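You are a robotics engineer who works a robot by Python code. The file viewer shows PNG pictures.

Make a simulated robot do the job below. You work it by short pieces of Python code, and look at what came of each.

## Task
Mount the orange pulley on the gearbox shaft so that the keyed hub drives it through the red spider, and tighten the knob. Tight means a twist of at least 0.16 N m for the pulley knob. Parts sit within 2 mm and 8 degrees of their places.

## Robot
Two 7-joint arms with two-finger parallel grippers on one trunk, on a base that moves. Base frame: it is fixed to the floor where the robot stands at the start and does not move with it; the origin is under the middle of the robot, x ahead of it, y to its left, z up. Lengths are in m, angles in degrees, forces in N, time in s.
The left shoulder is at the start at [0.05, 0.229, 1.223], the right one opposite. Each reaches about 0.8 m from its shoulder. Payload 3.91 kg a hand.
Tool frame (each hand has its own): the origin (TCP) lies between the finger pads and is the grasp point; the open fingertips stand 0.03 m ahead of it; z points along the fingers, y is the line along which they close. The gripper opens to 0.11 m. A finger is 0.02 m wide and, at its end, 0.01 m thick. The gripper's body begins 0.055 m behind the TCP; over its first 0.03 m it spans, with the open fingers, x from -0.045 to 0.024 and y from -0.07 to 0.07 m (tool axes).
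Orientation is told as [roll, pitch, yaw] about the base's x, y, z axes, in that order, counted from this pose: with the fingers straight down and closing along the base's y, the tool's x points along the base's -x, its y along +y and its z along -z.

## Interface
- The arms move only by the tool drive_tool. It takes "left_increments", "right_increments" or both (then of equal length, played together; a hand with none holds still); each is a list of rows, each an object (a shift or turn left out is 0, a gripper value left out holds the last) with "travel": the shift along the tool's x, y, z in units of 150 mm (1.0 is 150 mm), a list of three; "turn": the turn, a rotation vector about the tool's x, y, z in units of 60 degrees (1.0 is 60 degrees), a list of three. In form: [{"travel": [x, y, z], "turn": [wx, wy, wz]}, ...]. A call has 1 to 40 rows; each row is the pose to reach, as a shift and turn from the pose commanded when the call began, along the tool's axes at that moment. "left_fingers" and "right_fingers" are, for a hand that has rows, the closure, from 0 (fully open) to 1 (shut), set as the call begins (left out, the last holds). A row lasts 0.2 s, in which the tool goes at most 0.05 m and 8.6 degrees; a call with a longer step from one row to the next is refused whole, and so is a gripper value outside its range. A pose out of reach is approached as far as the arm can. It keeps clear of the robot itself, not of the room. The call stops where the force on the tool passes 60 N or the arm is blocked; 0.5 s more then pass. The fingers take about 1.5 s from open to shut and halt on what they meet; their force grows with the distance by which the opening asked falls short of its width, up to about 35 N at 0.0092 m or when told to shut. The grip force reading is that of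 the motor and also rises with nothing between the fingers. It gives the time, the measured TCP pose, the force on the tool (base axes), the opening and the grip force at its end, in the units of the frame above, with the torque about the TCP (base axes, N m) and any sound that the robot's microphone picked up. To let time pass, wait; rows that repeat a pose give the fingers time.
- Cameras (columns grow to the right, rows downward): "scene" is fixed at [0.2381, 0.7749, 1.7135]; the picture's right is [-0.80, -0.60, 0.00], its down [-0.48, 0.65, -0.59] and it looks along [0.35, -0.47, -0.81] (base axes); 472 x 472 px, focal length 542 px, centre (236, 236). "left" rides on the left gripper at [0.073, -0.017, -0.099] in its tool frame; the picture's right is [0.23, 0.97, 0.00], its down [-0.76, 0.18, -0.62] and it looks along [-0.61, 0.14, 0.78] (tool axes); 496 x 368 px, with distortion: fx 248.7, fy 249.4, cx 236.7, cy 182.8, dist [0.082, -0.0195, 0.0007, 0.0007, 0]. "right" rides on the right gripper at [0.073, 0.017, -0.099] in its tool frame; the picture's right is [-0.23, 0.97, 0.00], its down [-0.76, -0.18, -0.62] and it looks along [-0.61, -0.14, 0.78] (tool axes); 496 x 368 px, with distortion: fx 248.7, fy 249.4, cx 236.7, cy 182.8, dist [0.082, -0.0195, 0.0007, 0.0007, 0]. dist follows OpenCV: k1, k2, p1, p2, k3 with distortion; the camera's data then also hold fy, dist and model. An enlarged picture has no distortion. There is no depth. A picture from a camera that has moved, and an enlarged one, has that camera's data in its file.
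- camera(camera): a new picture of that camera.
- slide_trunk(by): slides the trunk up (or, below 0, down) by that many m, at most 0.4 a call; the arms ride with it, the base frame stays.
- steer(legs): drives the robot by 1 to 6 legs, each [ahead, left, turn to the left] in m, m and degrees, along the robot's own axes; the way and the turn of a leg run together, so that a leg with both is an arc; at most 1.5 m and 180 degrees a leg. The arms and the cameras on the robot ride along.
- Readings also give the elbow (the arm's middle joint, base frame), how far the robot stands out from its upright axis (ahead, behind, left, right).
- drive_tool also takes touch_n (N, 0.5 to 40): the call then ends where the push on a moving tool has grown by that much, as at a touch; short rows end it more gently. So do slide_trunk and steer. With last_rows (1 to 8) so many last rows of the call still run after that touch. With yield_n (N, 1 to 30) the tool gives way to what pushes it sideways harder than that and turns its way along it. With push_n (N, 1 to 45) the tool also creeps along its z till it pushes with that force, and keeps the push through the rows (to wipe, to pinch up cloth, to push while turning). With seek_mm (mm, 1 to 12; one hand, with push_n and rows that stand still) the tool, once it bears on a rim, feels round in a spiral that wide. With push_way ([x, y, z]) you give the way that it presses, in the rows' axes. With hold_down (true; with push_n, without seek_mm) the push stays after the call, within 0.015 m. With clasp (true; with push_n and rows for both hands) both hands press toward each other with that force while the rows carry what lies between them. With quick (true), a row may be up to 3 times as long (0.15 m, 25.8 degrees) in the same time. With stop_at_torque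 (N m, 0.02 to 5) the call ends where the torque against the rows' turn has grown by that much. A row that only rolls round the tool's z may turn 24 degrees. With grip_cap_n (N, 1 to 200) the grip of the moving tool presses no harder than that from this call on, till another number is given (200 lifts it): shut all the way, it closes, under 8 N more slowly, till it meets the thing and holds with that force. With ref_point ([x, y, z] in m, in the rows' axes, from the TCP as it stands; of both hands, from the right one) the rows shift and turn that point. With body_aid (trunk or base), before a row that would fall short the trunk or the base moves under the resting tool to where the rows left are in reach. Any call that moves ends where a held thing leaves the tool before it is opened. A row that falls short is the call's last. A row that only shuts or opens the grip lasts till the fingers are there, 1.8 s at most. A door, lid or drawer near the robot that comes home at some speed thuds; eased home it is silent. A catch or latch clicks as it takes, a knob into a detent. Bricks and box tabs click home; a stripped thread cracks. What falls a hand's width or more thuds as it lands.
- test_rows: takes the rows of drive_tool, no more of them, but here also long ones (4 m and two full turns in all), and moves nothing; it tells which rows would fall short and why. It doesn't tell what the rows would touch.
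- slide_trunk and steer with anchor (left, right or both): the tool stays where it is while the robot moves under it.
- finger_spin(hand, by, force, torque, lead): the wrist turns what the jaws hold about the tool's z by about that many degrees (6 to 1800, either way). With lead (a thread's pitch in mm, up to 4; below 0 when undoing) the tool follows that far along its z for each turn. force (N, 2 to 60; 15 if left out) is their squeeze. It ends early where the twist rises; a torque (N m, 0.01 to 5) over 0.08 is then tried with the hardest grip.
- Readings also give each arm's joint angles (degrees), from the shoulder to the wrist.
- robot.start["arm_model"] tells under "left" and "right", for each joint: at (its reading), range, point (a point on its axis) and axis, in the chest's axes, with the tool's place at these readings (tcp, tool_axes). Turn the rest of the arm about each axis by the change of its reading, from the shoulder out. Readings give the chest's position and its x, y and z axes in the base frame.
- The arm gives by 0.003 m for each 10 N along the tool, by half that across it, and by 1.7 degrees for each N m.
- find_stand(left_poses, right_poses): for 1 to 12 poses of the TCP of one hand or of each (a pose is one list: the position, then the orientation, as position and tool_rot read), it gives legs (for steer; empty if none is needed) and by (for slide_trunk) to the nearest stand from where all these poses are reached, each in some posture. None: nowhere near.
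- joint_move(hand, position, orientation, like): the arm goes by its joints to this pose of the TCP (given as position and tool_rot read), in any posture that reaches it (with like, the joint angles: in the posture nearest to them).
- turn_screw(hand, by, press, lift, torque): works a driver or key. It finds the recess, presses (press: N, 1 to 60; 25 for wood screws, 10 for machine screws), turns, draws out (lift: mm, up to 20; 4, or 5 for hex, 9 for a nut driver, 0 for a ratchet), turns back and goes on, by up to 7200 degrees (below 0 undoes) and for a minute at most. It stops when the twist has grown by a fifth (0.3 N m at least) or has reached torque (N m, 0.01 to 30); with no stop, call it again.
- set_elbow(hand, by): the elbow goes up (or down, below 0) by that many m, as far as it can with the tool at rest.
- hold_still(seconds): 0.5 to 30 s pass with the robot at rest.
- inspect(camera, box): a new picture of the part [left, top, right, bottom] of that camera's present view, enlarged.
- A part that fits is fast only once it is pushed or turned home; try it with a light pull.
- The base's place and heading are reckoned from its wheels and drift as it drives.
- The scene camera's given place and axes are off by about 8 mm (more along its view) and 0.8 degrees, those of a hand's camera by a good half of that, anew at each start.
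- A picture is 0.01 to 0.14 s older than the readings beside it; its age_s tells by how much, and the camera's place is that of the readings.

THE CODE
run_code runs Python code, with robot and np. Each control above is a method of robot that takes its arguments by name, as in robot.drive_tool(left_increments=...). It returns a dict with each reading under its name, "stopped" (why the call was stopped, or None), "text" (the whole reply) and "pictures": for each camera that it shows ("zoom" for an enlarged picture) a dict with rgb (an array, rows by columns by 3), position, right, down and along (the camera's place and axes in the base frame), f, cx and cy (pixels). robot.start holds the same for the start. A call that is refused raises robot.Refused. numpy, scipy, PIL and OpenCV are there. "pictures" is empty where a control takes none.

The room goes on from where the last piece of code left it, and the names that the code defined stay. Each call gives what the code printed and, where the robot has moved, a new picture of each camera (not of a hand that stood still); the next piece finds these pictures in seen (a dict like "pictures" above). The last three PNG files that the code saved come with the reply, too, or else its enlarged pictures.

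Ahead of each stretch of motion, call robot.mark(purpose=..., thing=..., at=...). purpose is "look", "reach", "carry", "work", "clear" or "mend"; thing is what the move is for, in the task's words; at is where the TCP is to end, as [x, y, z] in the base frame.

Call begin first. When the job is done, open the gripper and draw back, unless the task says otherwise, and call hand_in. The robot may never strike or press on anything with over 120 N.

Request:
begin()

```text
The code runs in /workdir/runs/start0.
time_s: 0.0
left_position: [0.391, 0.4251, 1.1846]
left_tool_rot: [-0.1, 0.0, 0.0]
left_wrist_force: [-0.4, -0.8, -0.3]
left_ft_torque: [-0.01, -0.01, 0.02]
left_finger_gap: 0.11
left_gripper_force: 0.1
left_joint angles: [-10.0, 121.3, 13.8, 100.3, 120.7, -86.5, 16.0]
left_elbow: [0.0973, 0.4932, 1.3834]
right_position: [0.4161, 0.0157, 1.1443]
right_tool_rot: [0.0, 0.1, 0.0]
right_wrist_force: [0.2, 0.5, 0.4]
right_ft_torque: [0.01, -0.01, -0.01]
right_finger_gap: 0.1101
right_gripper_force: 0.0
right_joint angles: [95.3, 11.1, -76.3, 91.7, -84.2, 104.5, -98.0]
right_elbow: [0.3538, -0.2695, 1.2568]
trunk travel left (down, up): [-0.443, 0.06]
robot x, y, heading: [-0.0004, 0.004, -0.1]
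stands out: [0.461, 0.295, 0.56, 0.329]
chest position: [-0.0004, 0.0001, 1.2231]
chest axes: [[1.0, 0.0, 0.0], [0.0, 1.0, 0.0], [0.0, 0.0, 1.0]]
at 0 s; pictures: scene, right, left
```

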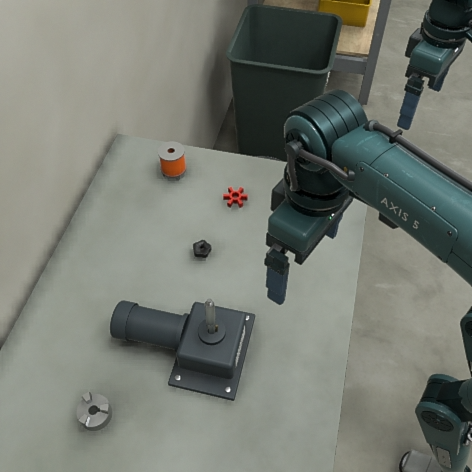

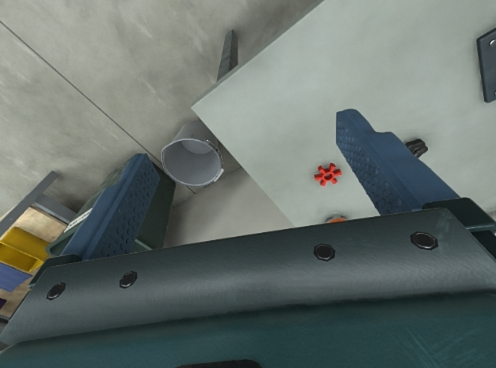

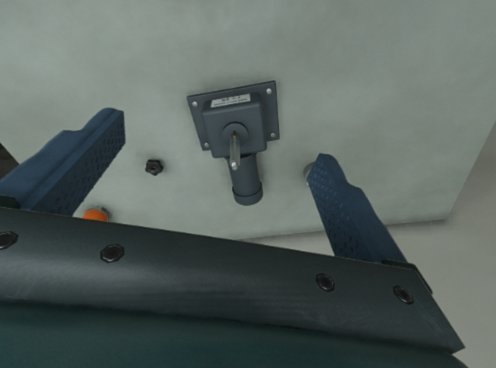

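```python
import numpy as np, cv2
from PIL import Image
print(robot.start.keys())
for k,v in robot.start['pictures'].items():
    print(k,{a:b for a,b in v.items() if a!='rgb'})
print(robot.start['arm_model'])
def zoom(cam,box,name):
    r=robot.inspect(camera=cam,box=box)
    p=r['pictures']['zoom']
    Image.fromarray(p['rgb']).save(name+'.png')
    return p
Z={}
Z['hub']=zoom('scene',[55,370,135,450],'hub')
Z['gb']=zoom('scene',[170,280,250,360],'gb')
Z['pul']=zoom('scene',[132,120,212,200],'pul')
print({a:b for a,b in Z['hub'].items() if a!='rgb'},Z['hub']['rgb'].shape)
```

```text
dict_keys(['stopped', 'text', 'time_s', 'left_position', 'left_tool_rot', 'left_wrist_force', 'left_ft_torque', 'left_finger_gap', 'left_gripper_force', 'left_joint angles', 'left_elbow', 'right_position', 'right_tool_rot', 'right_wrist_force', 'right_ft_torque', 'right_finger_gap', 'right_gripper_force', 'right_joint angles', 'right_elbow', 'trunk travel left (down, up)', 'robot x, y, heading', 'stands out', 'chest position', 'chest axes', 'pictures', 'arm_model'])
scene {'position': array([0.2381, 0.7749, 1.7135]), 'right': array([-0.8032, -0.5957,  0.    ]), 'down': array([-0.4808,  0.6483, -0.5904]), 'along': array([ 0.3517, -0.4742, -0.8071]), 'f': 542.5, 'cx': 236.0, 'cy': 236.0, 'age_s': 0.058}
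right {'position': array([0.3437, 0.0315, 1.2418]), 'right': array([ 0.2277,  0.9737, -0.0011]), 'down': array([ 0.7614, -0.1774,  0.6236]), 'along': array([ 0.6071, -0.1429, -0.7818]), 'f': 248.7, 'cx': 236.7, 'cy': 182.8, 'fy': 249.4, 'dist': array([ 0.082 , -0.0195,  0.0007,  0.0007,  0.    ]), 'model': 'radial', 'age_s': 0.023}
left {'position': array([0.3174, 0.4084, 1.2831]), 'right': array([-2.272e-01,  9.739e-01, -1.000e-04]), 'down': array([0.7616, 0.1778, 0.6232]), 'along': array([ 0.6069,  0.1415, -0.7821]), 'f': 248.7, 'cx': 236.7, 'cy': 182.8, 'fy': 249.4, 'dist': array([ 0.082 , -0.0195,  0.0007,  0.0007,  0.    ]), 'model': 'radial', 'age_s': 0.04}
{'left': {'at': [-10.03, 121.34, 13.78, 100.34, 120.67, -86.47, 16.0], 'range': [[-66.0, 170.0], [-23.0, 147.0], [-147.0, 147.0], [2.0, 144.0], [-164.0, 164.0], [-115.0, 115.0], [-172.0, 172.0]], 'point': [[0.05, 0.1646, 0.0], [0.05, 0.229, 0.0], [0.0584, 0.3084, 0.0476], [0.0979, 0.4913, 0.1594], [0.1954, 0.4812, 0.1637], [0.3911, 0.4251, 0.1512], [0.3911, 0.4251, 0.0962]], 'axis': [[0.0, -1.0, 0.0], [0.9847, 0.0, -0.1742], [-0.0906, -0.8541, -0.5121], [0.0901, 0.5051, -0.8583], [-0.9594, 0.2752, 0.0613], [-0.2757, -0.9612, -0.0003], [-0.0005, -0.0002, 1.0]], 'slides': [False, False, False, False, False, False, False], 'tcp': [0.3912, 0.4251, -0.0388], 'tool_axes': [[-1.0, 0.0002, -0.0005], [0.0002, 1.0, 0.0002], [0.0005, 0.0002, -1.0]]}, 'right': {'at': [95.29, 11.08, -76.27, 91.73, -84.18, 104.52, -97.98], 'range': [[-66.0, 170.0], [-23.0, 147.0], [-147.0, 147.0], [2.0, 144.0], [-164.0, 164.0], [-115.0, 115.0], [-172.0, 172.0]], 'point': [[0.05, -0.1646, 0.0], [0.05, -0.229, 0.0], [0.1409, -0.2469, 0.0084], [0.3562, -0.2695, 0.0331], [0.3888, -0.1808, 0.0592], [0.4162, 0.0148, 0.1103], [0.4162, 0.0148, 0.0553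]], 'axis': [[0.0, -1.0, 0.0], [0.0922, 0.0, -0.9957], [0.9772, -0.1922, 0.0905], [-0.135, -0.233, 0.9631], [0.1346, 0.9587, 0.2508], [-0.9903, 0.139, 0.0], [0.0, 0.0001, -1.0]], 'slides': [False, False, False, False, False, False, False], 'tcp': [0.4162, 0.0148, -0.0797], 'tool_axes': [[-1.0, 0.0002, 0.0], [0.0002, 1.0, 0.0001], [0.0, 0.0001, -1.0]]}}
{'position': array([0.2381, 0.7749, 1.7135]), 'right': array([-0.8032, -0.5957,  0.    ]), 'down': array([-0.4808,  0.6483, -0.5904]), 'along': array([ 0.3517, -0.4742, -0.8071]), 'f': 3200.9, 'cx': 1067.9, 'cy': -790.6, 'age_s': 0.058} (472, 472, 3)
at 0 s; pictures: hub.png, gb.png, pul.png
```

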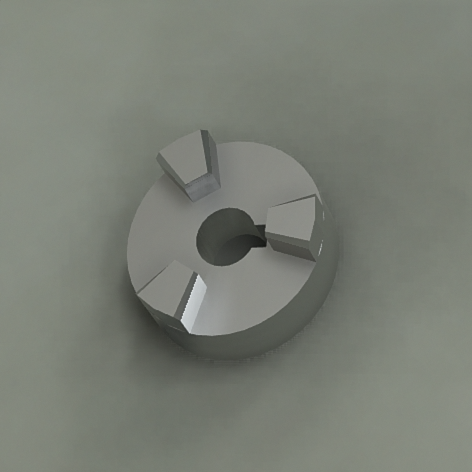

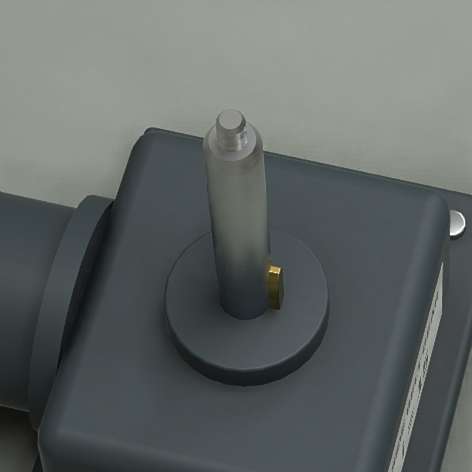

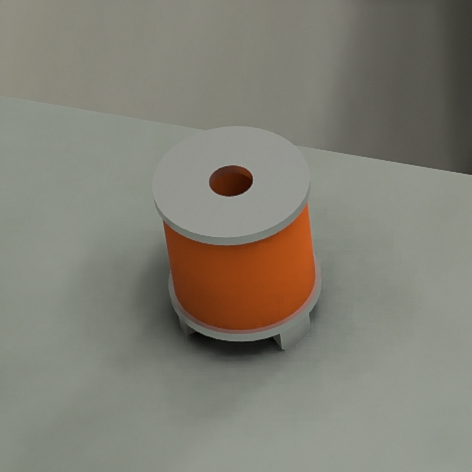

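```python
Z['spi']=zoom('scene',[205,167,265,227],'spi')
Z['knob']=zoom('scene',[172,220,232,280],'knob')
Z['lgb']=zoom('left',[180,75,290,185],'lgb')
```

```text
at 0 s; pictures: spi.png, knob.png, lgb.png
```

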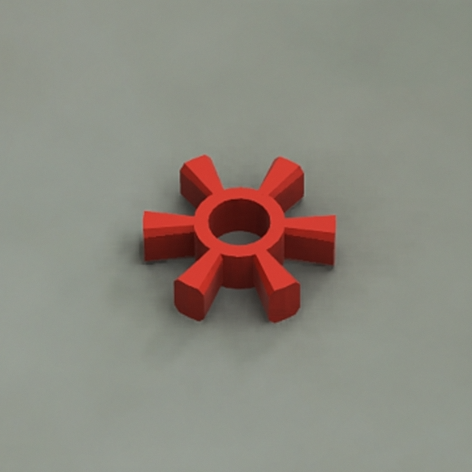

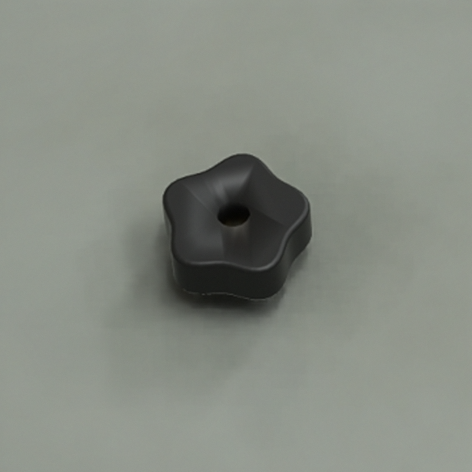

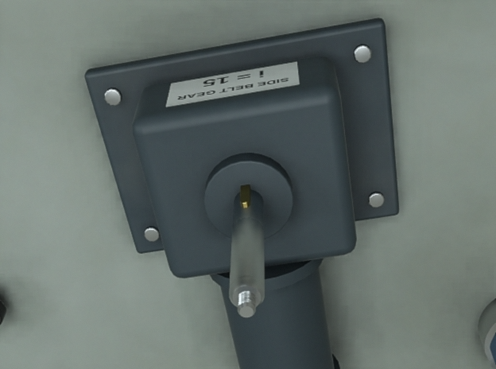

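```python
Z['rspi']=zoom('right',[297,150,357,198],'rspi')
Z['lknob']=zoom('left',[124,143,184,191],'lknob')
Z['sgb']=zoom('scene',[100,260,270,430],'sgb')
```

```text
at 0 s; pictures: rspi.png, lknob.png, sgb.png
```

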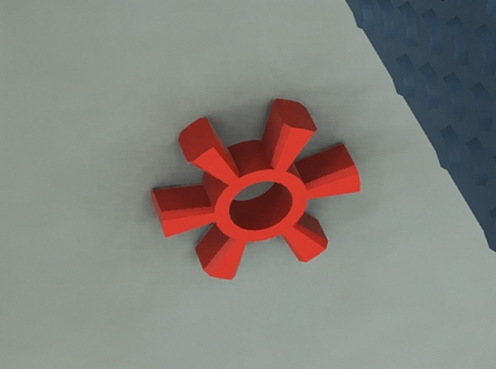

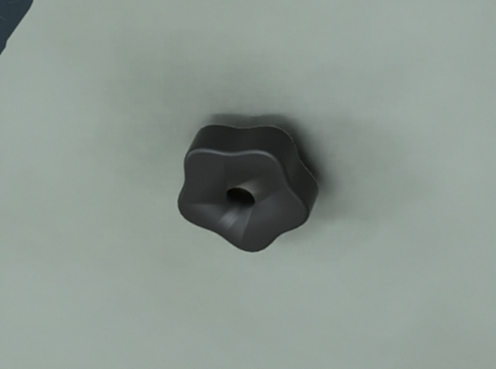

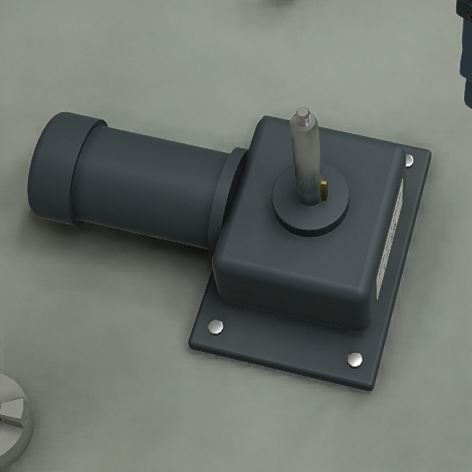

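```python
from scipy.spatial.transform import Rotation as Rot
from scipy.optimize import least_squares
np.set_printoptions(precision=4,suppress=True,linewidth=160)
def Rc(p): return np.array([p['right'],p['down'],p['along']]).T
def ray(p,uv):
    fy=p.get('fy',p['f'])
    if 'dist' in p and p['dist'] is not None:
        K=np.array([[p['f'],0,p['cx']],[0,fy,p['cy']],[0,0,1]])
        x,y=cv2.undistortPoints(np.array([[uv]],float),K,np.array(p['dist']))[0,0]
    else:
        x,y=(uv[0]-p['cx'])/p['f'],(uv[1]-p['cy'])/fy
    d=Rc(p)@np.array([x,y,1.]);return np.array(p['position']),d/np.linalg.norm(d)
def proj(p,X):
    X=np.atleast_2d(X);c=(X-p['position'])@Rc(p);x=c[:,0]/c[:,2];y=c[:,1]/c[:,2]
    if 'dist' in p and p['dist'] is not None:
        k1,k2,p1,p2,k3=p['dist'];r2=x*x+y*y;k=1+k1*r2+k2*r2*r2
        x,y=x*k+2*p1*x*y+p2*(r2+2*x*x),y*k+p1*(r2+2*y*y)+2*p2*x*y
    return np.stack([p['cx']+p['f']*x,p['cy']+p.get('fy',p['f'])*y],1)
def tri(*obs):
    A=np.zeros((3,3));b=np.zeros(3);rs=[]
    for p,uv in obs:
        o,d=ray(p,uv);M=np.eye(3)-np.outer(d,d);A+=M;b+=M@o;rs.append((o,d,M))
    X=np.linalg.solve(A,b)
    return X,[round(1000*np.linalg.norm(M@(X-o)),1) for o,d,M in rs]
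def onz(p,uv,z):
    o,d=ray(p,uv);return o+d*(z-o[2])/d[2]
print({a:b for a,b in Z['lgb'].items() if a!='rgb'})
print('tip',tri((Z['gb'],(230,119)),(Z['lgb'],(246,310))))
print('keytop',tri((Z['gb'],(276,271)),(Z['lgb'],(245,205))))
print('knob',tri((Z['knob'],(234,214)),(Z['lknob'],(240,196))))
print('spider',tri((Z['spi'],(239,221)),(Z['rspi'],(261,206))))
print('bolt',tri((Z['sgb'],(355,359)),(Z['lgb'],(362,54))))
print('bolt',tri((Z['sgb'],(216,326)),(Z['lgb'],(376,201))))
print('bolt',tri((Z['sgb'],(408,160)),(Z['lgb'],(112,98))))
Z['rgb']=zoom('right',[416,25,496,110],'rgb')
Z['rpul']=zoom('right',[310,200,360,235],'rpul')
Z['lpul']=zoom('left',[70,195,120,232],'lpul')
```

```text
{'position': array([0.3174, 0.4084, 1.2831]), 'right': array([-0.2272,  0.9739, -0.0001]), 'down': array([0.7616, 0.1778, 0.6232]), 'along': array([ 0.6069,  0.1415, -0.7821]), 'f': 846.9, 'cx': 253.8, 'cy': 361.2, 'age_s': 0.04}
tip (array([0.5292, 0.4576, 0.9655]), [np.float64(5.7), np.float64(5.7)])
keytop (array([0.5204, 0.4543, 0.882 ]), [np.float64(6.3), np.float64(6.3)])
knob (array([0.6748, 0.304 , 0.8157]), [np.float64(7.9), np.float64(7.9)])
spider (array([0.7056, 0.1503, 0.806 ]), [np.float64(4.4), np.float64(4.4)])
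bolt (array([0.459 , 0.5069, 0.7919]), [np.float64(5.2), np.float64(5.2)])
bolt (array([0.542, 0.543, 0.799]), [np.float64(6.3), np.float64(6.3)])
bolt (array([0.5154, 0.3721, 0.7927]), [np.float64(6.9), np.float64(6.9)])
at 0 s; pictures: rgb.png, rpul.png, lpul.png
```

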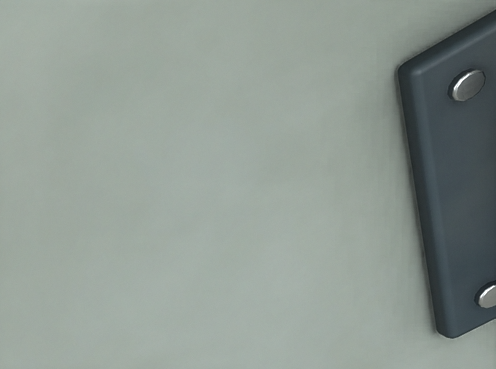

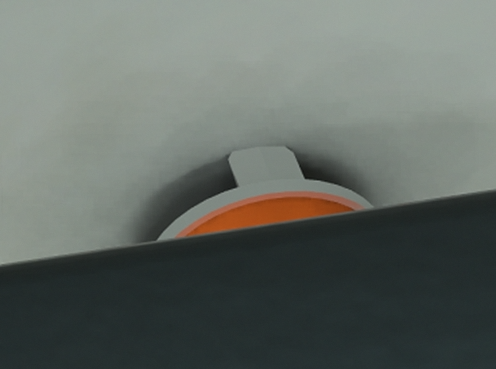

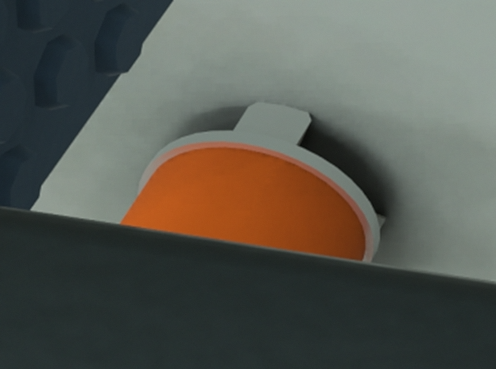

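```python
S=robot.start['pictures']
print('hub',onz(Z['hub'],(225,237),0.82))
print('pulley',onz(Z['pul'],(231,181),0.855))
for a,b in [((127,250),(322,215))]:
    print(np.linalg.norm(onz(Z['hub'],a,0.82)-onz(Z['hub'],b,0.82)))
print(np.linalg.norm(onz(Z['pul'],(153,185),0.855)-onz(Z['pul'],(310,180),0.855)))
print(np.linalg.norm(onz(Z['spi'],(143,218),0.805)-onz(Z['spi'],(336,222),0.805)))
print(np.linalg.norm(onz(Z['knob'],(163,205),0.815)-onz(Z['knob'],(311,208),0.815)))
Z['sfl']=zoom('scene',[245,240,315,310],'sfl')
Z['lf1']=zoom('left',[50,90,150,165],'lf1')
Z['lf2']=zoom('left',[285,140,385,215],'lf2')
```

```text
hub [0.6046 0.677  0.82  ]
pulley [0.8671 0.168  0.855 ]
0.0540349323760167
0.058805143532017295
0.053904411435172085
0.03812471203557797
at 0 s; pictures: sfl.png, lf1.png, lf2.png
```

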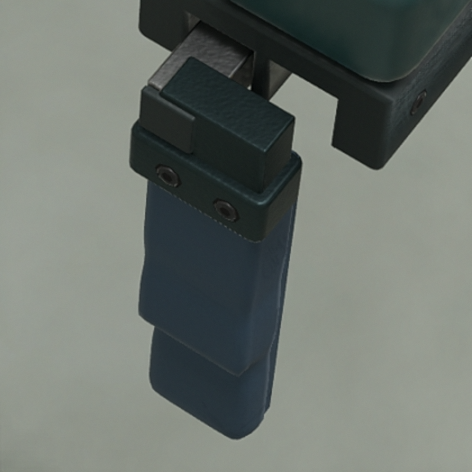

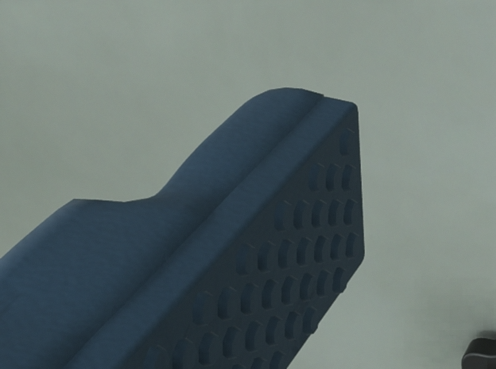

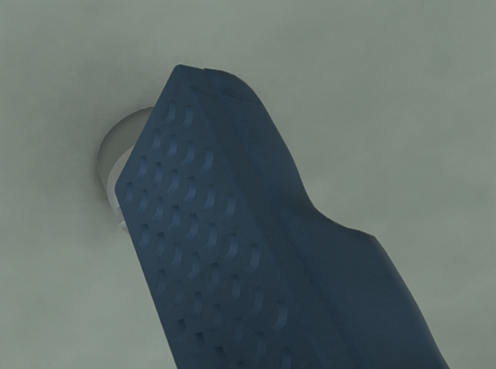

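```python
for uv in [(367,203),(351,340),(335,470),(118,134),(280,160),(0,349)]:
    print(uv,onz(S['scene'],uv,0.79))
print('corner r',onz(S['right'],(191,106),0.79),onz(S['right'],(322,0),0.79),onz(S['right'],(294,224),0.79))
print('leg',onz(S['right'],(233,31),0.0),'bucket',onz(S['right'],(192,162),0.25))
poses=[[0.605,0.677,0.83,0,0,0],[0.529,0.458,1.05,0,0,0],[0.529,0.458,0.88,0,0,0],[0.706,0.15,0.82,0,0,0],[0.867,0.168,0.84,0,0,0],[0.675,0.304,0.83,0,0,0]]
r=robot.find_stand(left_poses=poses);print(r['text'])
r=robot.find_stand(left_poses=poses[:3],right_poses=poses[1:]);print(r['text'])
Z['sbase']=zoom('scene',[312,312,472,472],'sbase')
Z['sall']=zoom('scene',[0,0,472,472],'sall')
```

```text
(367, 203) [ 0.462  -0.0124  0.79  ]
(351, 340) [0.3277 0.297  0.79  ]
(335, 470) [0.2361 0.5111 0.79  ]
(118, 134) [1.0564 0.156  0.79  ]
(280, 160) [ 0.6893 -0.007   0.79  ]
(0, 349) [0.8348 0.6954 0.79  ]
corner r [ 0.4986 -0.0922  0.79  ] [0.3977 0.1433 0.79  ] [0.8648 0.0652 0.79  ]
leg [ 0.5072 -0.0245  0.    ] bucket [ 0.9422 -0.3287  0.25  ]
legs: [[0.15, 0.15, 0.0], [0.0, 0.0, -60.0]]
by: -0.2
legs: [[0.225, 0.15, 0.0], [0.0, 0.0, 30.0]]
by: -0.2
at 0 s; pictures: scene, sbase.png, sall.png
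```

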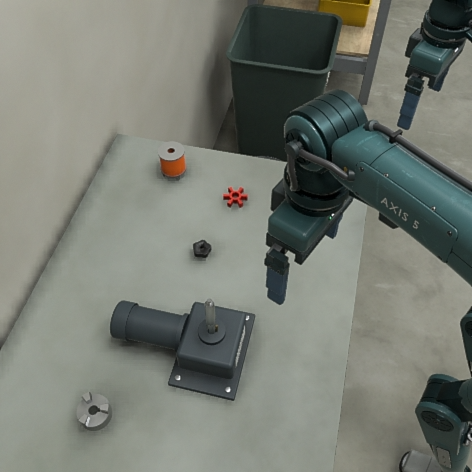

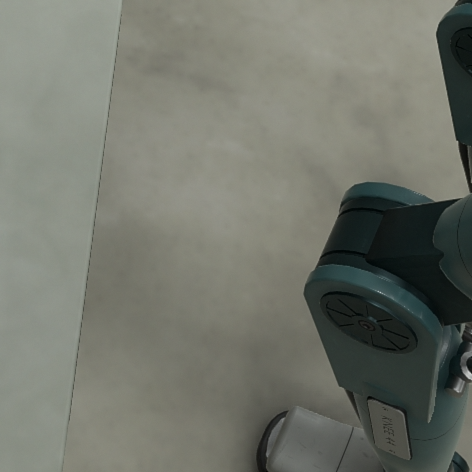

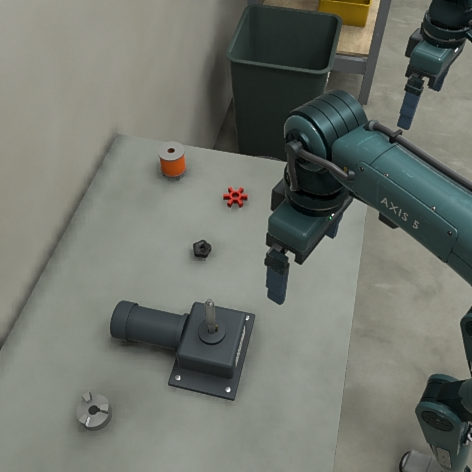

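```python
o,d=ray(Z['sbase'],(367,325))
for y in [0.06,0.09,0.12,0.15]:
    print('knee',o+d*(y-o[1])/d[1])
o,d=ray(Z['sbase'],(275,440))
for z in [0.05,0.1,0.15]: print('wheel',o+d*(z-o[2])/d[2])
# heights on the shaft axis
def on_axis(p,uv,xy):
    o,d=ray(p,uv);t=((np.array(xy)-o[:2])@d[:2])/(d[:2]@d[:2]);return o+d*t
tip=onz(Z['gb'],(230,119),0.9655);print(tip)
print('shoulder',on_axis(Z['gb'],(233,142),tip[:2]),'boss',on_axis(Z['gb'],(246.5,297),tip[:2]))
tip2=onz(Z['lgb'],(246,310),0.9655);print(tip2)
print('boss',on_axis(Z['lgb'],(249,200),tip2[:2]))
r=robot.camera(camera='scene');print(r['text'])
Z['hub']=zoom('scene',[70,386,120,436],'hub')
Z['tip']=zoom('scene',[187,294,237,344],'tip')
Z['ltip']=zoom('left',[200,118,270,173],'ltip')
```

```text
knee [0.0715 0.06   0.1835]
knee [0.0784 0.09   0.2477]
knee [0.0854 0.12   0.3119]
knee [0.0924 0.15   0.3761]
wheel [0.0826 0.1568 0.05  ]
wheel [0.0873 0.1753 0.1   ]
wheel [0.0919 0.1939 0.15  ]
[0.5237 0.4611 0.9655]
shoulder [0.5235 0.4609 0.9529] boss [0.5233 0.4607 0.86  ]
[0.5355 0.4556 0.9655]
boss [0.5353 0.4564 0.8594]
taken
at 0 s; pictures: hub.png, tip.png, ltip.png
```

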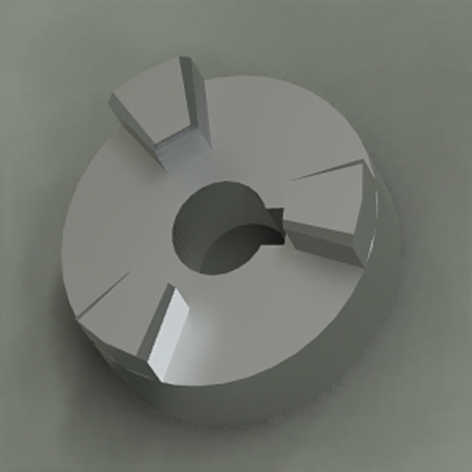

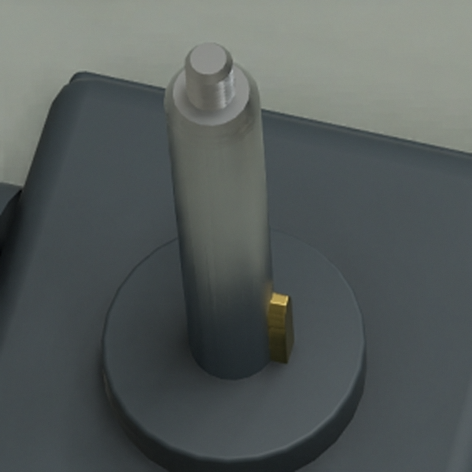

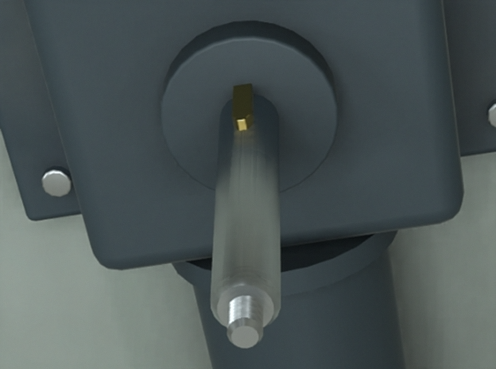

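```python
for uv in [(460,325),(466,355),(472,250),(472,300),(430,376),(415,412)]:
    o,d=ray(S['scene'],uv)
    print(uv,[o+d*(y-o[1])/d[1] for y in (-0.08,0.0,0.08)])
AM=robot.start['arm_model']
R0=np.diag([-1.,1,-1])
def rpy2R(rpy): return Rot.from_euler('xyz',rpy,degrees=True).as_matrix()@R0
def R2rpy(R): return Rot.from_matrix(R@R0.T).as_euler('xyz',degrees=True)
def Rz(a): return Rot.from_euler('z',a,degrees=True).as_matrix()
def fk(h,q):
    m=AM[h];R=np.eye(3);t=np.zeros(3);pts=[]
    for i in range(7):
        p=np.array(m['point'][i]);a=np.array(m['axis'][i]);a=a/np.linalg.norm(a)
        pts.append(R@p+t)
        Ri=Rot.from_rotvec(a*np.radians(q[i]-m['at'][i])).as_matrix()
        t=R@(p-Ri@p)+t;R=R@Ri
    return R@np.array(m['tcp'])+t,R@np.array(m['tool_axes']).T,pts
def ik(h,P,R,stand,q0=None):
    x,y,hd,z=stand;Rb=Rz(hd);Pc=Rb.T@(np.array(P)-[x,y,z]);Rt=Rb.T@R
    m=AM[h];q0=np.array(m['at'] if q0 is None else q0);rg=np.array(m['range'])
    def f(q):
        p,Rr,_=fk(h,q);return np.r_[(p-Pc)*1000,Rot.from_matrix(Rr@Rt.T).as_rotvec()*300,(q-q0)*0.01]
    s=least_squares(f,np.clip(q0,rg[:,0]+.1,rg[:,1]-.1),bounds=(rg[:,0],rg[:,1]))
    return s.x,np.linalg.norm(s.fun[:6]),Rb@fk(h,s.x)[2][3]+[x,y,z]
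for stand in [(0.17,0.15,25,1.09),(0.165,0.15,32,1.09)]:
    print(stand,'u',stand[0]*.917+stand[1]*.399)
    for nm,h,P,rpy in [('hub','left',[0.61,0.665,0.83],[0,27,-90]),('hub','left',[0.605,0.665,0.83],[0,27,-120]),('hub','left',[0.61,0.665,0.83],[0,27,170]),('hubhi','left',[0.53,0.45,1.0],[0,27,-110]),('hublo','left',[0.53,0.45,0.9],[0,27,-110]),('spi','right',[0.706,0.15,0.83],[0,0,30]),('pul','right',[0.873,0.163,0.86],[0,0,30]),('sh','right',[0.53,0.458,1.07],[0,0,60]),('sh','right',[0.53,0.458,0.92],[0,0,60])]:
        q,e,el=ik(h,P,rpy2R(rpy),stand);print(nm,rpy,q.round(0),round(e,1),el)
print(rpy2R([0,27,-90]))
```

```text
(460, 325) [array([ 0.1562, -0.08  ,  0.4545]), array([0.1638, 0.    , 0.5723]), array([0.1715, 0.08  , 0.6901])]
(466, 355) [array([ 0.1002, -0.08  ,  0.3437]), array([0.1131, 0.    , 0.4719]), array([0.126 , 0.08  , 0.6001])]
(472, 250) [array([ 0.226 , -0.08  ,  0.7325]), array([0.2272, 0.    , 0.8243]), array([0.2283, 0.08  , 0.9161])]
(472, 300) [array([ 0.1673, -0.08  ,  0.5724]), array([0.1739, 0.    , 0.6792]), array([0.1805, 0.08  , 0.786 ])]
(430, 376) [array([ 0.1401, -0.08  ,  0.1359]), array([0.1493, 0.    , 0.2835]), array([0.1584, 0.08  , 0.4311])]
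(415, 412) [array([ 0.1094, -0.08  , -0.1407]), array([0.1215, 0.    , 0.0328]), array([0.1335, 0.08  , 0.2063])]
(0.17, 0.15, 25, 1.09) u 0.21574000000000004
hub [0, 27, -90] [-66. 147.  40.  86.  87. -60. -65.] 71.6 [0.2785 0.6276 1.1847]
hub [0, 27, -120] [-66. 147.  37.  87.  83. -48. -88.] 36.1 [0.278  0.6282 1.1838]
hub [0, 27, 170] [-66. 147.  26.  77. 147. -26. 148.] 11.1 [0.2762 0.6303 1.1814]
hubhi [0, 27, -110] [-66. 147.  79. 114.  86. -96. -58.] 30.7 [0.2796 0.622  1.1966]
hublo [0, 27, -110] [-66. 147.  62. 118.  79. -80. -52.] 48.9 [0.2801 0.6239 1.1913]
spi [0, 0, 30] [  79.   46.  -87.   95.  -98.   86. -136.] 0.0 [ 0.6044 -0.1318  1.0459]
pul [0, 0, 30] [  86.   23.  -91.   36.  -90.   86. -172.] 3.3 [ 0.6206 -0.0047  1.0715]
sh [0, 0, 60] [ 105.  -15.  -75.   52.  -85.  107. -146.] 0.0 [0.5289 0.1713 1.1695]
sh [0, 0, 60] [  89.  -10.  -85.   63.  -93.   94. -142.] 0.0 [0.5535 0.159  1.089 ]
(0.165, 0.15, 32, 1.09) u 0.21115500000000004
hub [0, 27, -90] [-66. 147.  46.  90.  84. -59. -67.] 121.5 [0.2152 0.6363 1.1862]
hub [0, 27, -120] [-66. 147.  43.  90.  80. -47. -91.] 86.1 [0.2148 0.6368 1.1854]
hub [0, 27, 170] [-66. 147.  35.  81. 133. -27. 158.] 60.2 [0.2137 0.6381 1.1834]
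hubhi [0, 27, -110] [-66. 147.  80. 114.  85. -89. -64.] 73.9 [0.2163 0.6317 1.1969]
hublo [0, 27, -110] [-66. 147.  65. 118.  78. -75. -58.] 90.3 [0.2166 0.6335 1.192 ]
spi [0, 0, 30] [  78.   57.  -87.  101.  -98.   84. -134.] 0.0 [ 0.6141 -0.1344  1.0521]
pul [0, 0, 30] [  84.   37.  -85.   47.  -95.   88. -168.] 0.0 [ 0.6382 -0.0242  1.0632]
sh [0, 0, 60] [ 103.   -4.  -75.   62.  -85.  108. -140.] 0.0 [0.5611 0.1749 1.1637]
sh [0, 0, 60] [  89.    0.  -84.   72.  -93.   95. -136.] 0.0 [0.5815 0.1628 1.0854]
[[-0.     1.    -0.   ]
 [ 0.891  0.     0.454]
 [ 0.454  0.    -0.891]]
at 0 s; pictures: none, as the robot has not moved
```

```python
stand=(0.13,0.2,55,1.223)
for nm,h,P,rpy in [('hubhi','right',[0.61,0.66,0.98],[0,27,-90]),('hub','right',[0.61,0.66,0.83],[0,27,-90]),('hubhi','right',[0.53,0.45,1.01],[0,27,-102]),('hublo','right',[0.53,0.45,0.9],[0,27,-102]),('spi','right',[0.706,0.15,0.83],[0,0,-60]),('pul','right',[0.873,0.163,0.86],[0,0,-60]),('pul','right',[0.873,0.163,0.86],[0,27,-130]),('sh','right',[0.53,0.458,1.07],[0,0,0]),('sh','right',[0.53,0.458,0.92],[0,0,0]),('knob','right',[0.675,0.304,0.83],[0,0,-40])]:
    q,e,el=ik(h,P,rpy2R(rpy),stand);print(nm,rpy,q.round(0),round(e,1),el)
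th=np.radians(55);V=np.array([[np.sin(th),-(1-np.cos(th))],[1-np.cos(th),np.sin(th)]])/th
leg=np.linalg.solve(V,[0.13,0.196]);print(leg)
Z['pul']=zoom('scene',[147,135,197,185],'pul')
Z['rf1']=zoom('right',[100,140,200,215],'rf1')
Z['rf2']=zoom('right',[315,95,415,170],'rf2')
```

```text
hubhi [0, 27, -90] [  71.   24.  -68.   64. -112.   67.    1.] 0.0 [0.5948 0.2738 1.1349]
hub [0, 27, -90] [  61.   16.  -74.   45. -111.   49.   -9.] 0.0 [0.5561 0.2896 1.0813]
hubhi [0, 27, -102] [  24.   25.  -17.  127. -144.  110.   14.] 0.0 [0.5273 0.1471 0.9734]
hublo [0, 27, -102] [   9.   23.  -18.  120. -155.   92.    6.] 0.0 [0.4777 0.0955 0.9419]
spi [0, 0, -60] [  66.   91. -106.  102. -100.   51.  -50.] 0.0 [ 0.6068 -0.0591  1.2119]
pul [0, 0, -60] [ 63.  74. -90.  56. -82.  65. -84.] 0.0 [0.6398 0.0202 1.1749]
pul [0, 27, -130] [  85.   23. -147.  144. -138.  115. -172.] 478.9 [0.6026 0.2802 1.1821]
sh [0, 0, 0] [ 86.  44. -79. 107. -90.  99. -63.] 0.0 [0.6473 0.1853 1.2124]
sh [0, 0, 0] [  71.   44.  -86.  103. -106.   84.  -65.] 0.0 [0.639  0.1803 1.1468]
knob [0, 0, -40] [  62.   69.  -92.   97. -105.   63.  -53.] 0.0 [0.6427 0.0404 1.1609]
[0.2139 0.1183]
at 0 s; pictures: pul.png, rf1.png, rf2.png
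```

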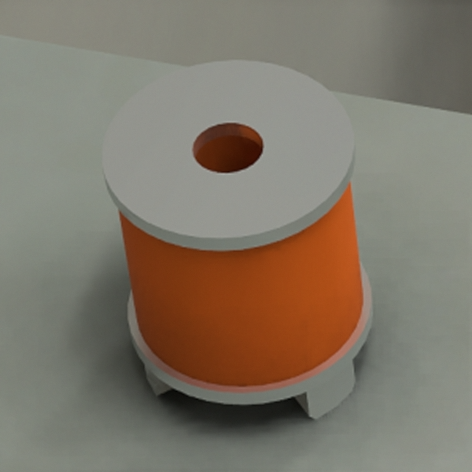

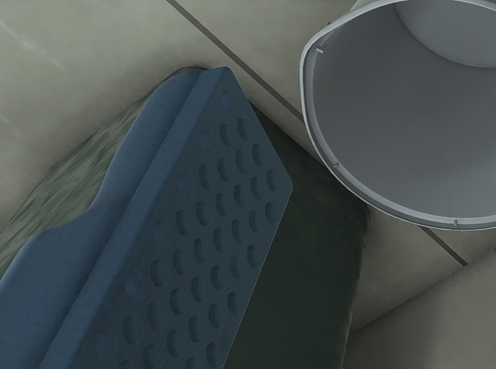

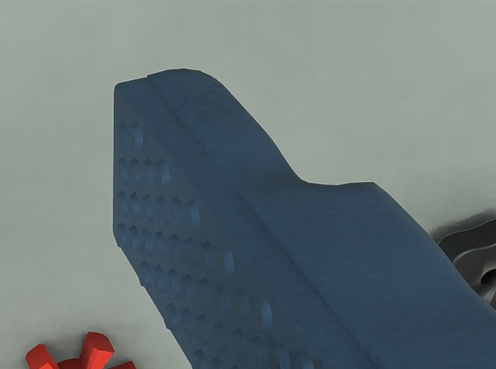

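```python
robot.mark(purpose='reach',thing='keyed hub',at=[0.356,0.55,1.144])
r=robot.steer(legs=[[0.214,0.118,55]]);print(r['text']);last=r
```

```text
time_s: 3.0
left_position: [0.0117, 0.7636, 1.1845]
left_tool_rot: [0.0, 0.1, 54.9]
left_wrist_force: [0.0, -1.2, -0.7]
left_ft_torque: [-0.03, 0.0, 0.03]
left_finger_gap: 0.11
left_gripper_force: 0.0
left_joint angles: [-10.0, 121.3, 13.8, 100.3, 120.7, -86.5, 16.0]
left_elbow: [-0.2072, 0.5616, 1.3839]
right_position: [0.3624, 0.547, 1.1439]
right_tool_rot: [0.0, 0.0, 54.9]
right_wrist_force: [-0.7, 0.1, -0.7]
right_ft_torque: [-0.02, 0.03, -0.01]
right_finger_gap: 0.1101
right_gripper_force: 0.0
right_joint angles: [95.3, 11.1, -76.3, 91.7, -84.2, 104.5, -98.0]
right_elbow: [0.5602, 0.334, 1.2577]
trunk travel left (down, up): [-0.443, 0.06]
robot x, y, heading: [0.1306, 0.1967, 55.2]
stands out: [0.461, 0.295, 0.56, 0.329]
chest position: [0.1349, 0.1984, 1.2241]
chest axes: [[0.5753, 0.818, 0.0001], [-0.818, 0.5753, 0.0004], [0.0003, -0.0003, 1.0]]
at 3 s; pictures: scene, right, left
```

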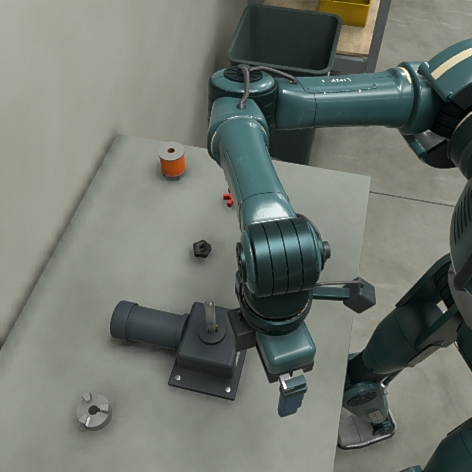

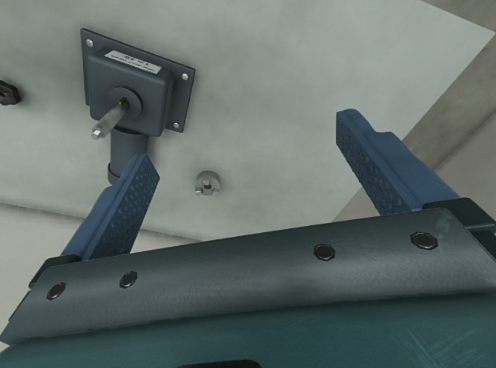

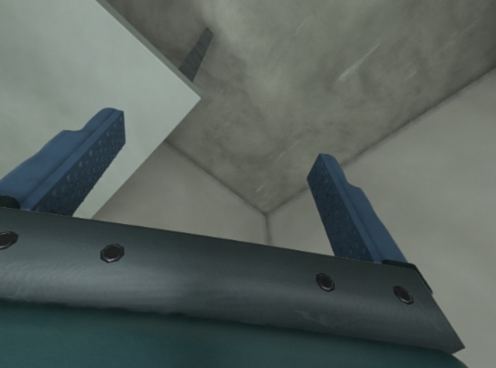

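```python
cur=dict(seen)
def zoomat(cam,X,half,name,save=True):
    p=robot.camera(camera=cam)['pictures'][cam]
    uv=proj(p,np.array(X))[0];dist=np.linalg.norm(np.array(X)-p['position'])
    dep=(np.array(X)-p['position'])@p['along']
    h=half*p['f']/dep
    H,W=p['rgb'].shape[:2];w=h*W/H
    box=[int(max(0,uv[0]-w)),int(max(0,uv[1]-h)),int(min(W,uv[0]+w+1)),int(min(H,uv[1]+h+1))]
    z=robot.inspect(camera=cam,box=box)['pictures']['zoom'];z['cam']=cam
    if save: Image.fromarray(z['rgb']).save(name+'.png')
    Z[name]=z;return z
zoomat('right',[0.61,0.672,0.81],0.05,'a_hub')
zoomat('right',[0.53,0.458,0.86],0.095,'a_gb')
zoomat('right',[0.53,0.458,0.925],0.04,'a_sh')
print({a:b for a,b in Z['a_sh'].items() if a!='rgb'})
```

```text
{'position': array([0.3065, 0.4968, 1.2425]), 'right': array([-0.6671,  0.745 ,  0.0024]), 'down': array([0.5836, 0.5205, 0.6233]), 'along': array([ 0.4631,  0.4172, -0.782 ]), 'f': 1553.6, 'cx': 1074.6, 'cy': 590.8, 'age_s': 0.02, 'cam': 'right'}
at 3 s; pictures: a_hub.png, a_gb.png, a_sh.png
```

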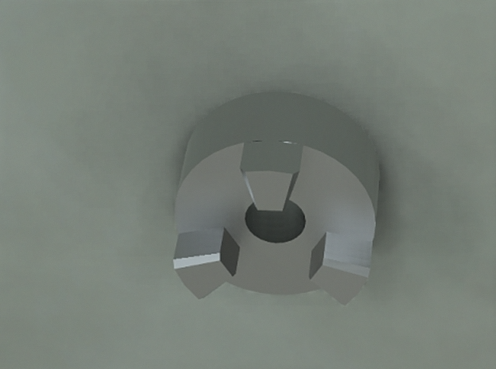

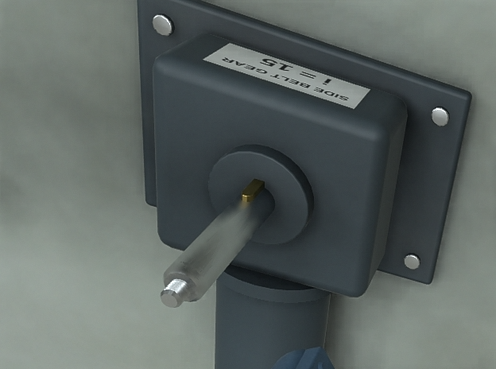

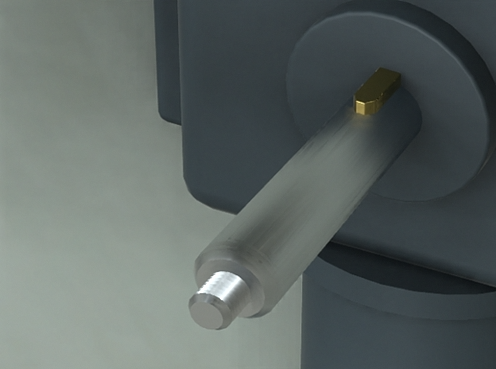

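```python
def ortho(R):
    u,s,vt=np.linalg.svd(R);return u@vt
def pose(r,h='right'): return np.array(r[h+'_position'],float),rpy2R(r[h+'_tool_rot'])
print(last['right_position'],last['right_tool_rot'])
MNT={}
for h in ('left','right'):
    a=[];b=[]
    for rr,pp in ((robot.start,S[h]),(last,cur[h])):
        P,R=pose(rr,h);a.append(R.T@(pp['position']-P));b.append(R.T@Rc(pp))
    print(h,a);MNT[h]=(np.mean(a,0),ortho(np.mean(b,0)));print(MNT[h][1].T)
def corr(p,d,g=None):
    q=dict(p);R=ortho(Rc(p));P=np.array(p['position'])+R@d[:3];R=R@Rot.from_rotvec(d[3:6]).as_matrix()
    if g is not None:
        G=Rot.from_rotvec([0,0,g[2]]).as_matrix();P=G@P+[g[0],g[1],0];R=G@R
    q['position']=P;q['right'],q['down'],q['along']=R.T;return q
def intool(p,h):
    q=dict(p);q['position']=MNT[h][0];q['right'],q['down'],q['along']=MNT[h][1].T;return q
FO={'right':[(Z['rf1'],(227.5,65.5),1,-1),(Z['rf1'],(294,187),-1,-1),(Z['rf2'],(114,84),1,1),(Z['rf2'],(113,237),-1,1)],
    'left':[(Z['lf1'],(358,104),1,-1),(Z['lf1'],(365,259),-1,-1),(Z['lf2'],(177,64),1,1),(Z['lf2'],(114,189),-1,1)]}
for h in FO:
    for p,uv,sx,sy in FO[h]:
        print(h,sx,sy,onz(intool(p,h),uv,0.03))
```

```text
[0.3624, 0.547, 1.1439] [0.0, 0.0, 54.9]
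left [array([ 0.0736, -0.0169, -0.0985]), array([ 0.0735, -0.0182, -0.0988])]
[[ 0.2273  0.9738 -0.001 ]
 [-0.7607  0.1769 -0.6245]
 [-0.608   0.1427  0.781 ]]
right [array([ 0.0726,  0.0158, -0.0974]), array([ 0.0732,  0.0169, -0.0986])]
[[-0.2268  0.9739 -0.0009]
 [-0.7608 -0.1778 -0.6241]
 [-0.608  -0.1409  0.7813]]
right 1 -1 [ 0.0075 -0.054   0.03  ]
right -1 -1 [-0.0117 -0.0538  0.03  ]
right 1 1 [0.0079 0.0554 0.03  ]
right -1 1 [-0.0114  0.0555  0.03  ]
left 1 -1 [ 0.0071 -0.0633  0.03  ]
left -1 -1 [-0.0124 -0.0633  0.03  ]
left 1 1 [0.007 0.049 0.03 ]
left -1 1 [-0.0128  0.0492  0.03  ]
at 3 s; pictures: none, as the robot has not moved
```

```python
from scipy.interpolate import PchipInterpolator
from scipy.spatial.transform import Slerp
def plan(wps,vmax=0.04,wmax=8.0,start=None,ease=True,nmin=2):
    P0,Rs=start if start is not None else pose(last)
    Ps=np.array([P0]+[w[0] for w in wps]);Rr=[Rs]+[w[1] for w in wps]
    seg=[max(np.linalg.norm(Ps[i+1]-Ps[i])/vmax,np.degrees(Rot.from_matrix(Rr[i].T@Rr[i+1]).magnitude())/wmax,1e-3) for i in range(len(wps))]
    T=np.r_[0,np.cumsum(seg)];fp=PchipInterpolator(T,Ps);fr=Slerp(T,Rot.from_matrix(np.array(Rr)))
    n=max(nmin,int(np.ceil(T[-1])))
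    while True:
        w=np.ones(n)
        if ease and n>=3: w[0]=w[-1]=0.5
        ts=np.minimum(np.cumsum(w)/w.sum()*T[-1],T[-1]);PP=np.vstack([P0,fp(ts)]);RR=[Rs]+list(fr(ts).as_matrix())
        if np.linalg.norm(np.diff(PP,axis=0),axis=1).max()<=min(0.049,vmax*1.2) and max(np.degrees(Rot.from_matrix(RR[i].T@RR[i+1]).magnitude()) for i in range(n))<=8.5: break
        n+=1
    return [{'travel':[float(v) for v in Rs.T@(PP[i]-P0)/0.15],'turn':[float(v) for v in np.degrees(Rot.from_matrix(Rs.T@RR[i]).as_rotvec())/60]} for i in range(1,n+1)]
def show(r):
    print('\n'.join(l for l in r['text'].split('\n') if not l.startswith(('left_','chest axes','stands','trunk tr','robot x'))))
def go(wps,vmax=0.04,wmax=8.0,ease=True,nmin=2,**kw):
    global last
    rows=plan(wps,vmax,wmax,ease=ease,nmin=nmin)
    last=robot.drive_tool(right_increments=rows,**kw);print(len(rows),'rows');show(last);return last
def test(wps,**kw): print(robot.test_rows(right_increments=plan(wps,**kw))['text'])
wm=(np.array([0.49,0.57,1.08]),rpy2R([0,12,-20]))
wb=(np.array([0.605,0.665,0.97]),rpy2R([0,27,-90]))
test([wm,wb,(np.array([0.605,0.665,0.83]),wb[1])])
```

```text
every row is in reach
at 3 s; pictures: scene
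```

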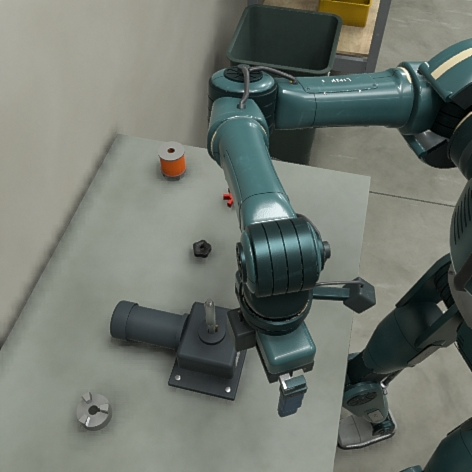

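```python
Z['shand']=zoom('scene',[210,210,420,420],'shand')
robot.mark(purpose='reach',thing='keyed hub',at=[0.605,0.665,0.83])
go([wm])
zoomat('right',[0.61,0.677,0.81],0.045,'b_hub')
zoomat('right',[0.53,0.458,0.86],0.11,'b_gb')
```

```text
10 rows
time_s: 5.3
right_position: [0.4914, 0.5704, 1.0797]
right_tool_rot: [0.1, 12.2, -20.2]
right_wrist_force: [-0.6, -0.6, -0.1]
right_ft_torque: [0.02, 0.0, 0.0]
right_finger_gap: 0.1101
right_gripper_force: 0.0
right_joint angles: [89.1, 26.6, -80.8, 82.8, -82.9, 90.5, -48.1]
right_elbow: [0.6134, 0.2742, 1.2208]
right joints allow a turn about the tool's z of: [220.0, -120.0]
chest position: [0.1357, 0.1996, 1.2225]
at 5 s; pictures: scene, right, shand.png, b_hub.png, b_gb.png
```

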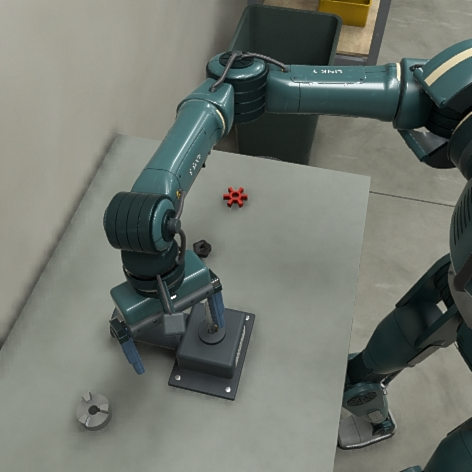

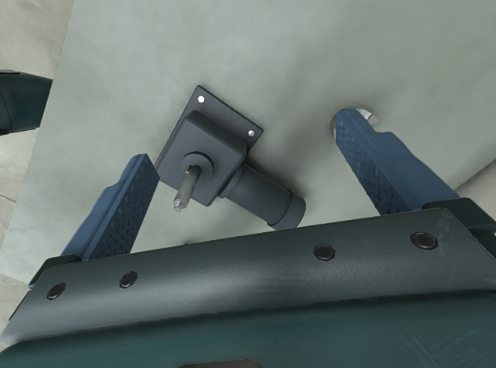

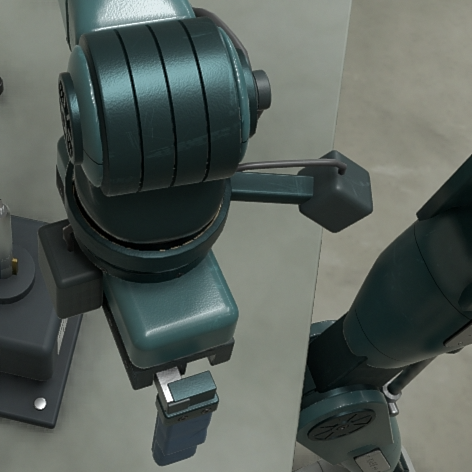

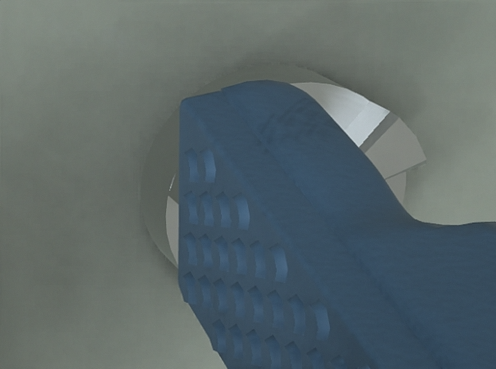

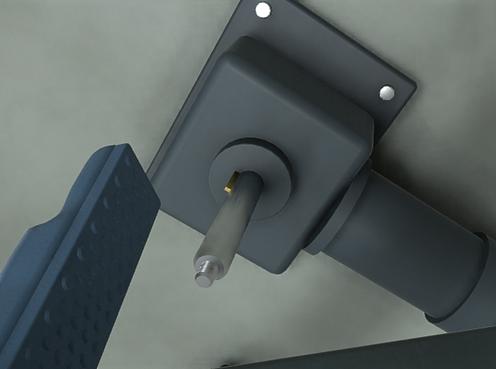

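```python
pb=seen['right'];P,R=pose(last)
print(R.T@(pb['position']-P),pb['position'])
print('fk',fk('right',last['right_joint angles'])[0]@np.array(last['chest axes'])+last['chest position'])
zoomat('right',[0.53,0.458,0.925],0.038,'b_sh')
zoomat('right',[0.50,0.525,0.795],0.055,'b_bolts')
zoomat('scene',[0.50,0.525,0.795],0.065,'s_bolts')
print(Z['b_sh']['position'],Z['b_gb']['position'],Z['s_bolts']['position'])
```

```text
[ 0.0739  0.0176 -0.1002] [0.4495 0.6044 1.1933]
fk [0.491  0.5717 1.0798]
[0.4495 0.6044 1.1933] [0.4495 0.6044 1.1933] [0.2381 0.7749 1.7135]
at 5 s; pictures: b_sh.png, b_bolts.png, s_bolts.png
```

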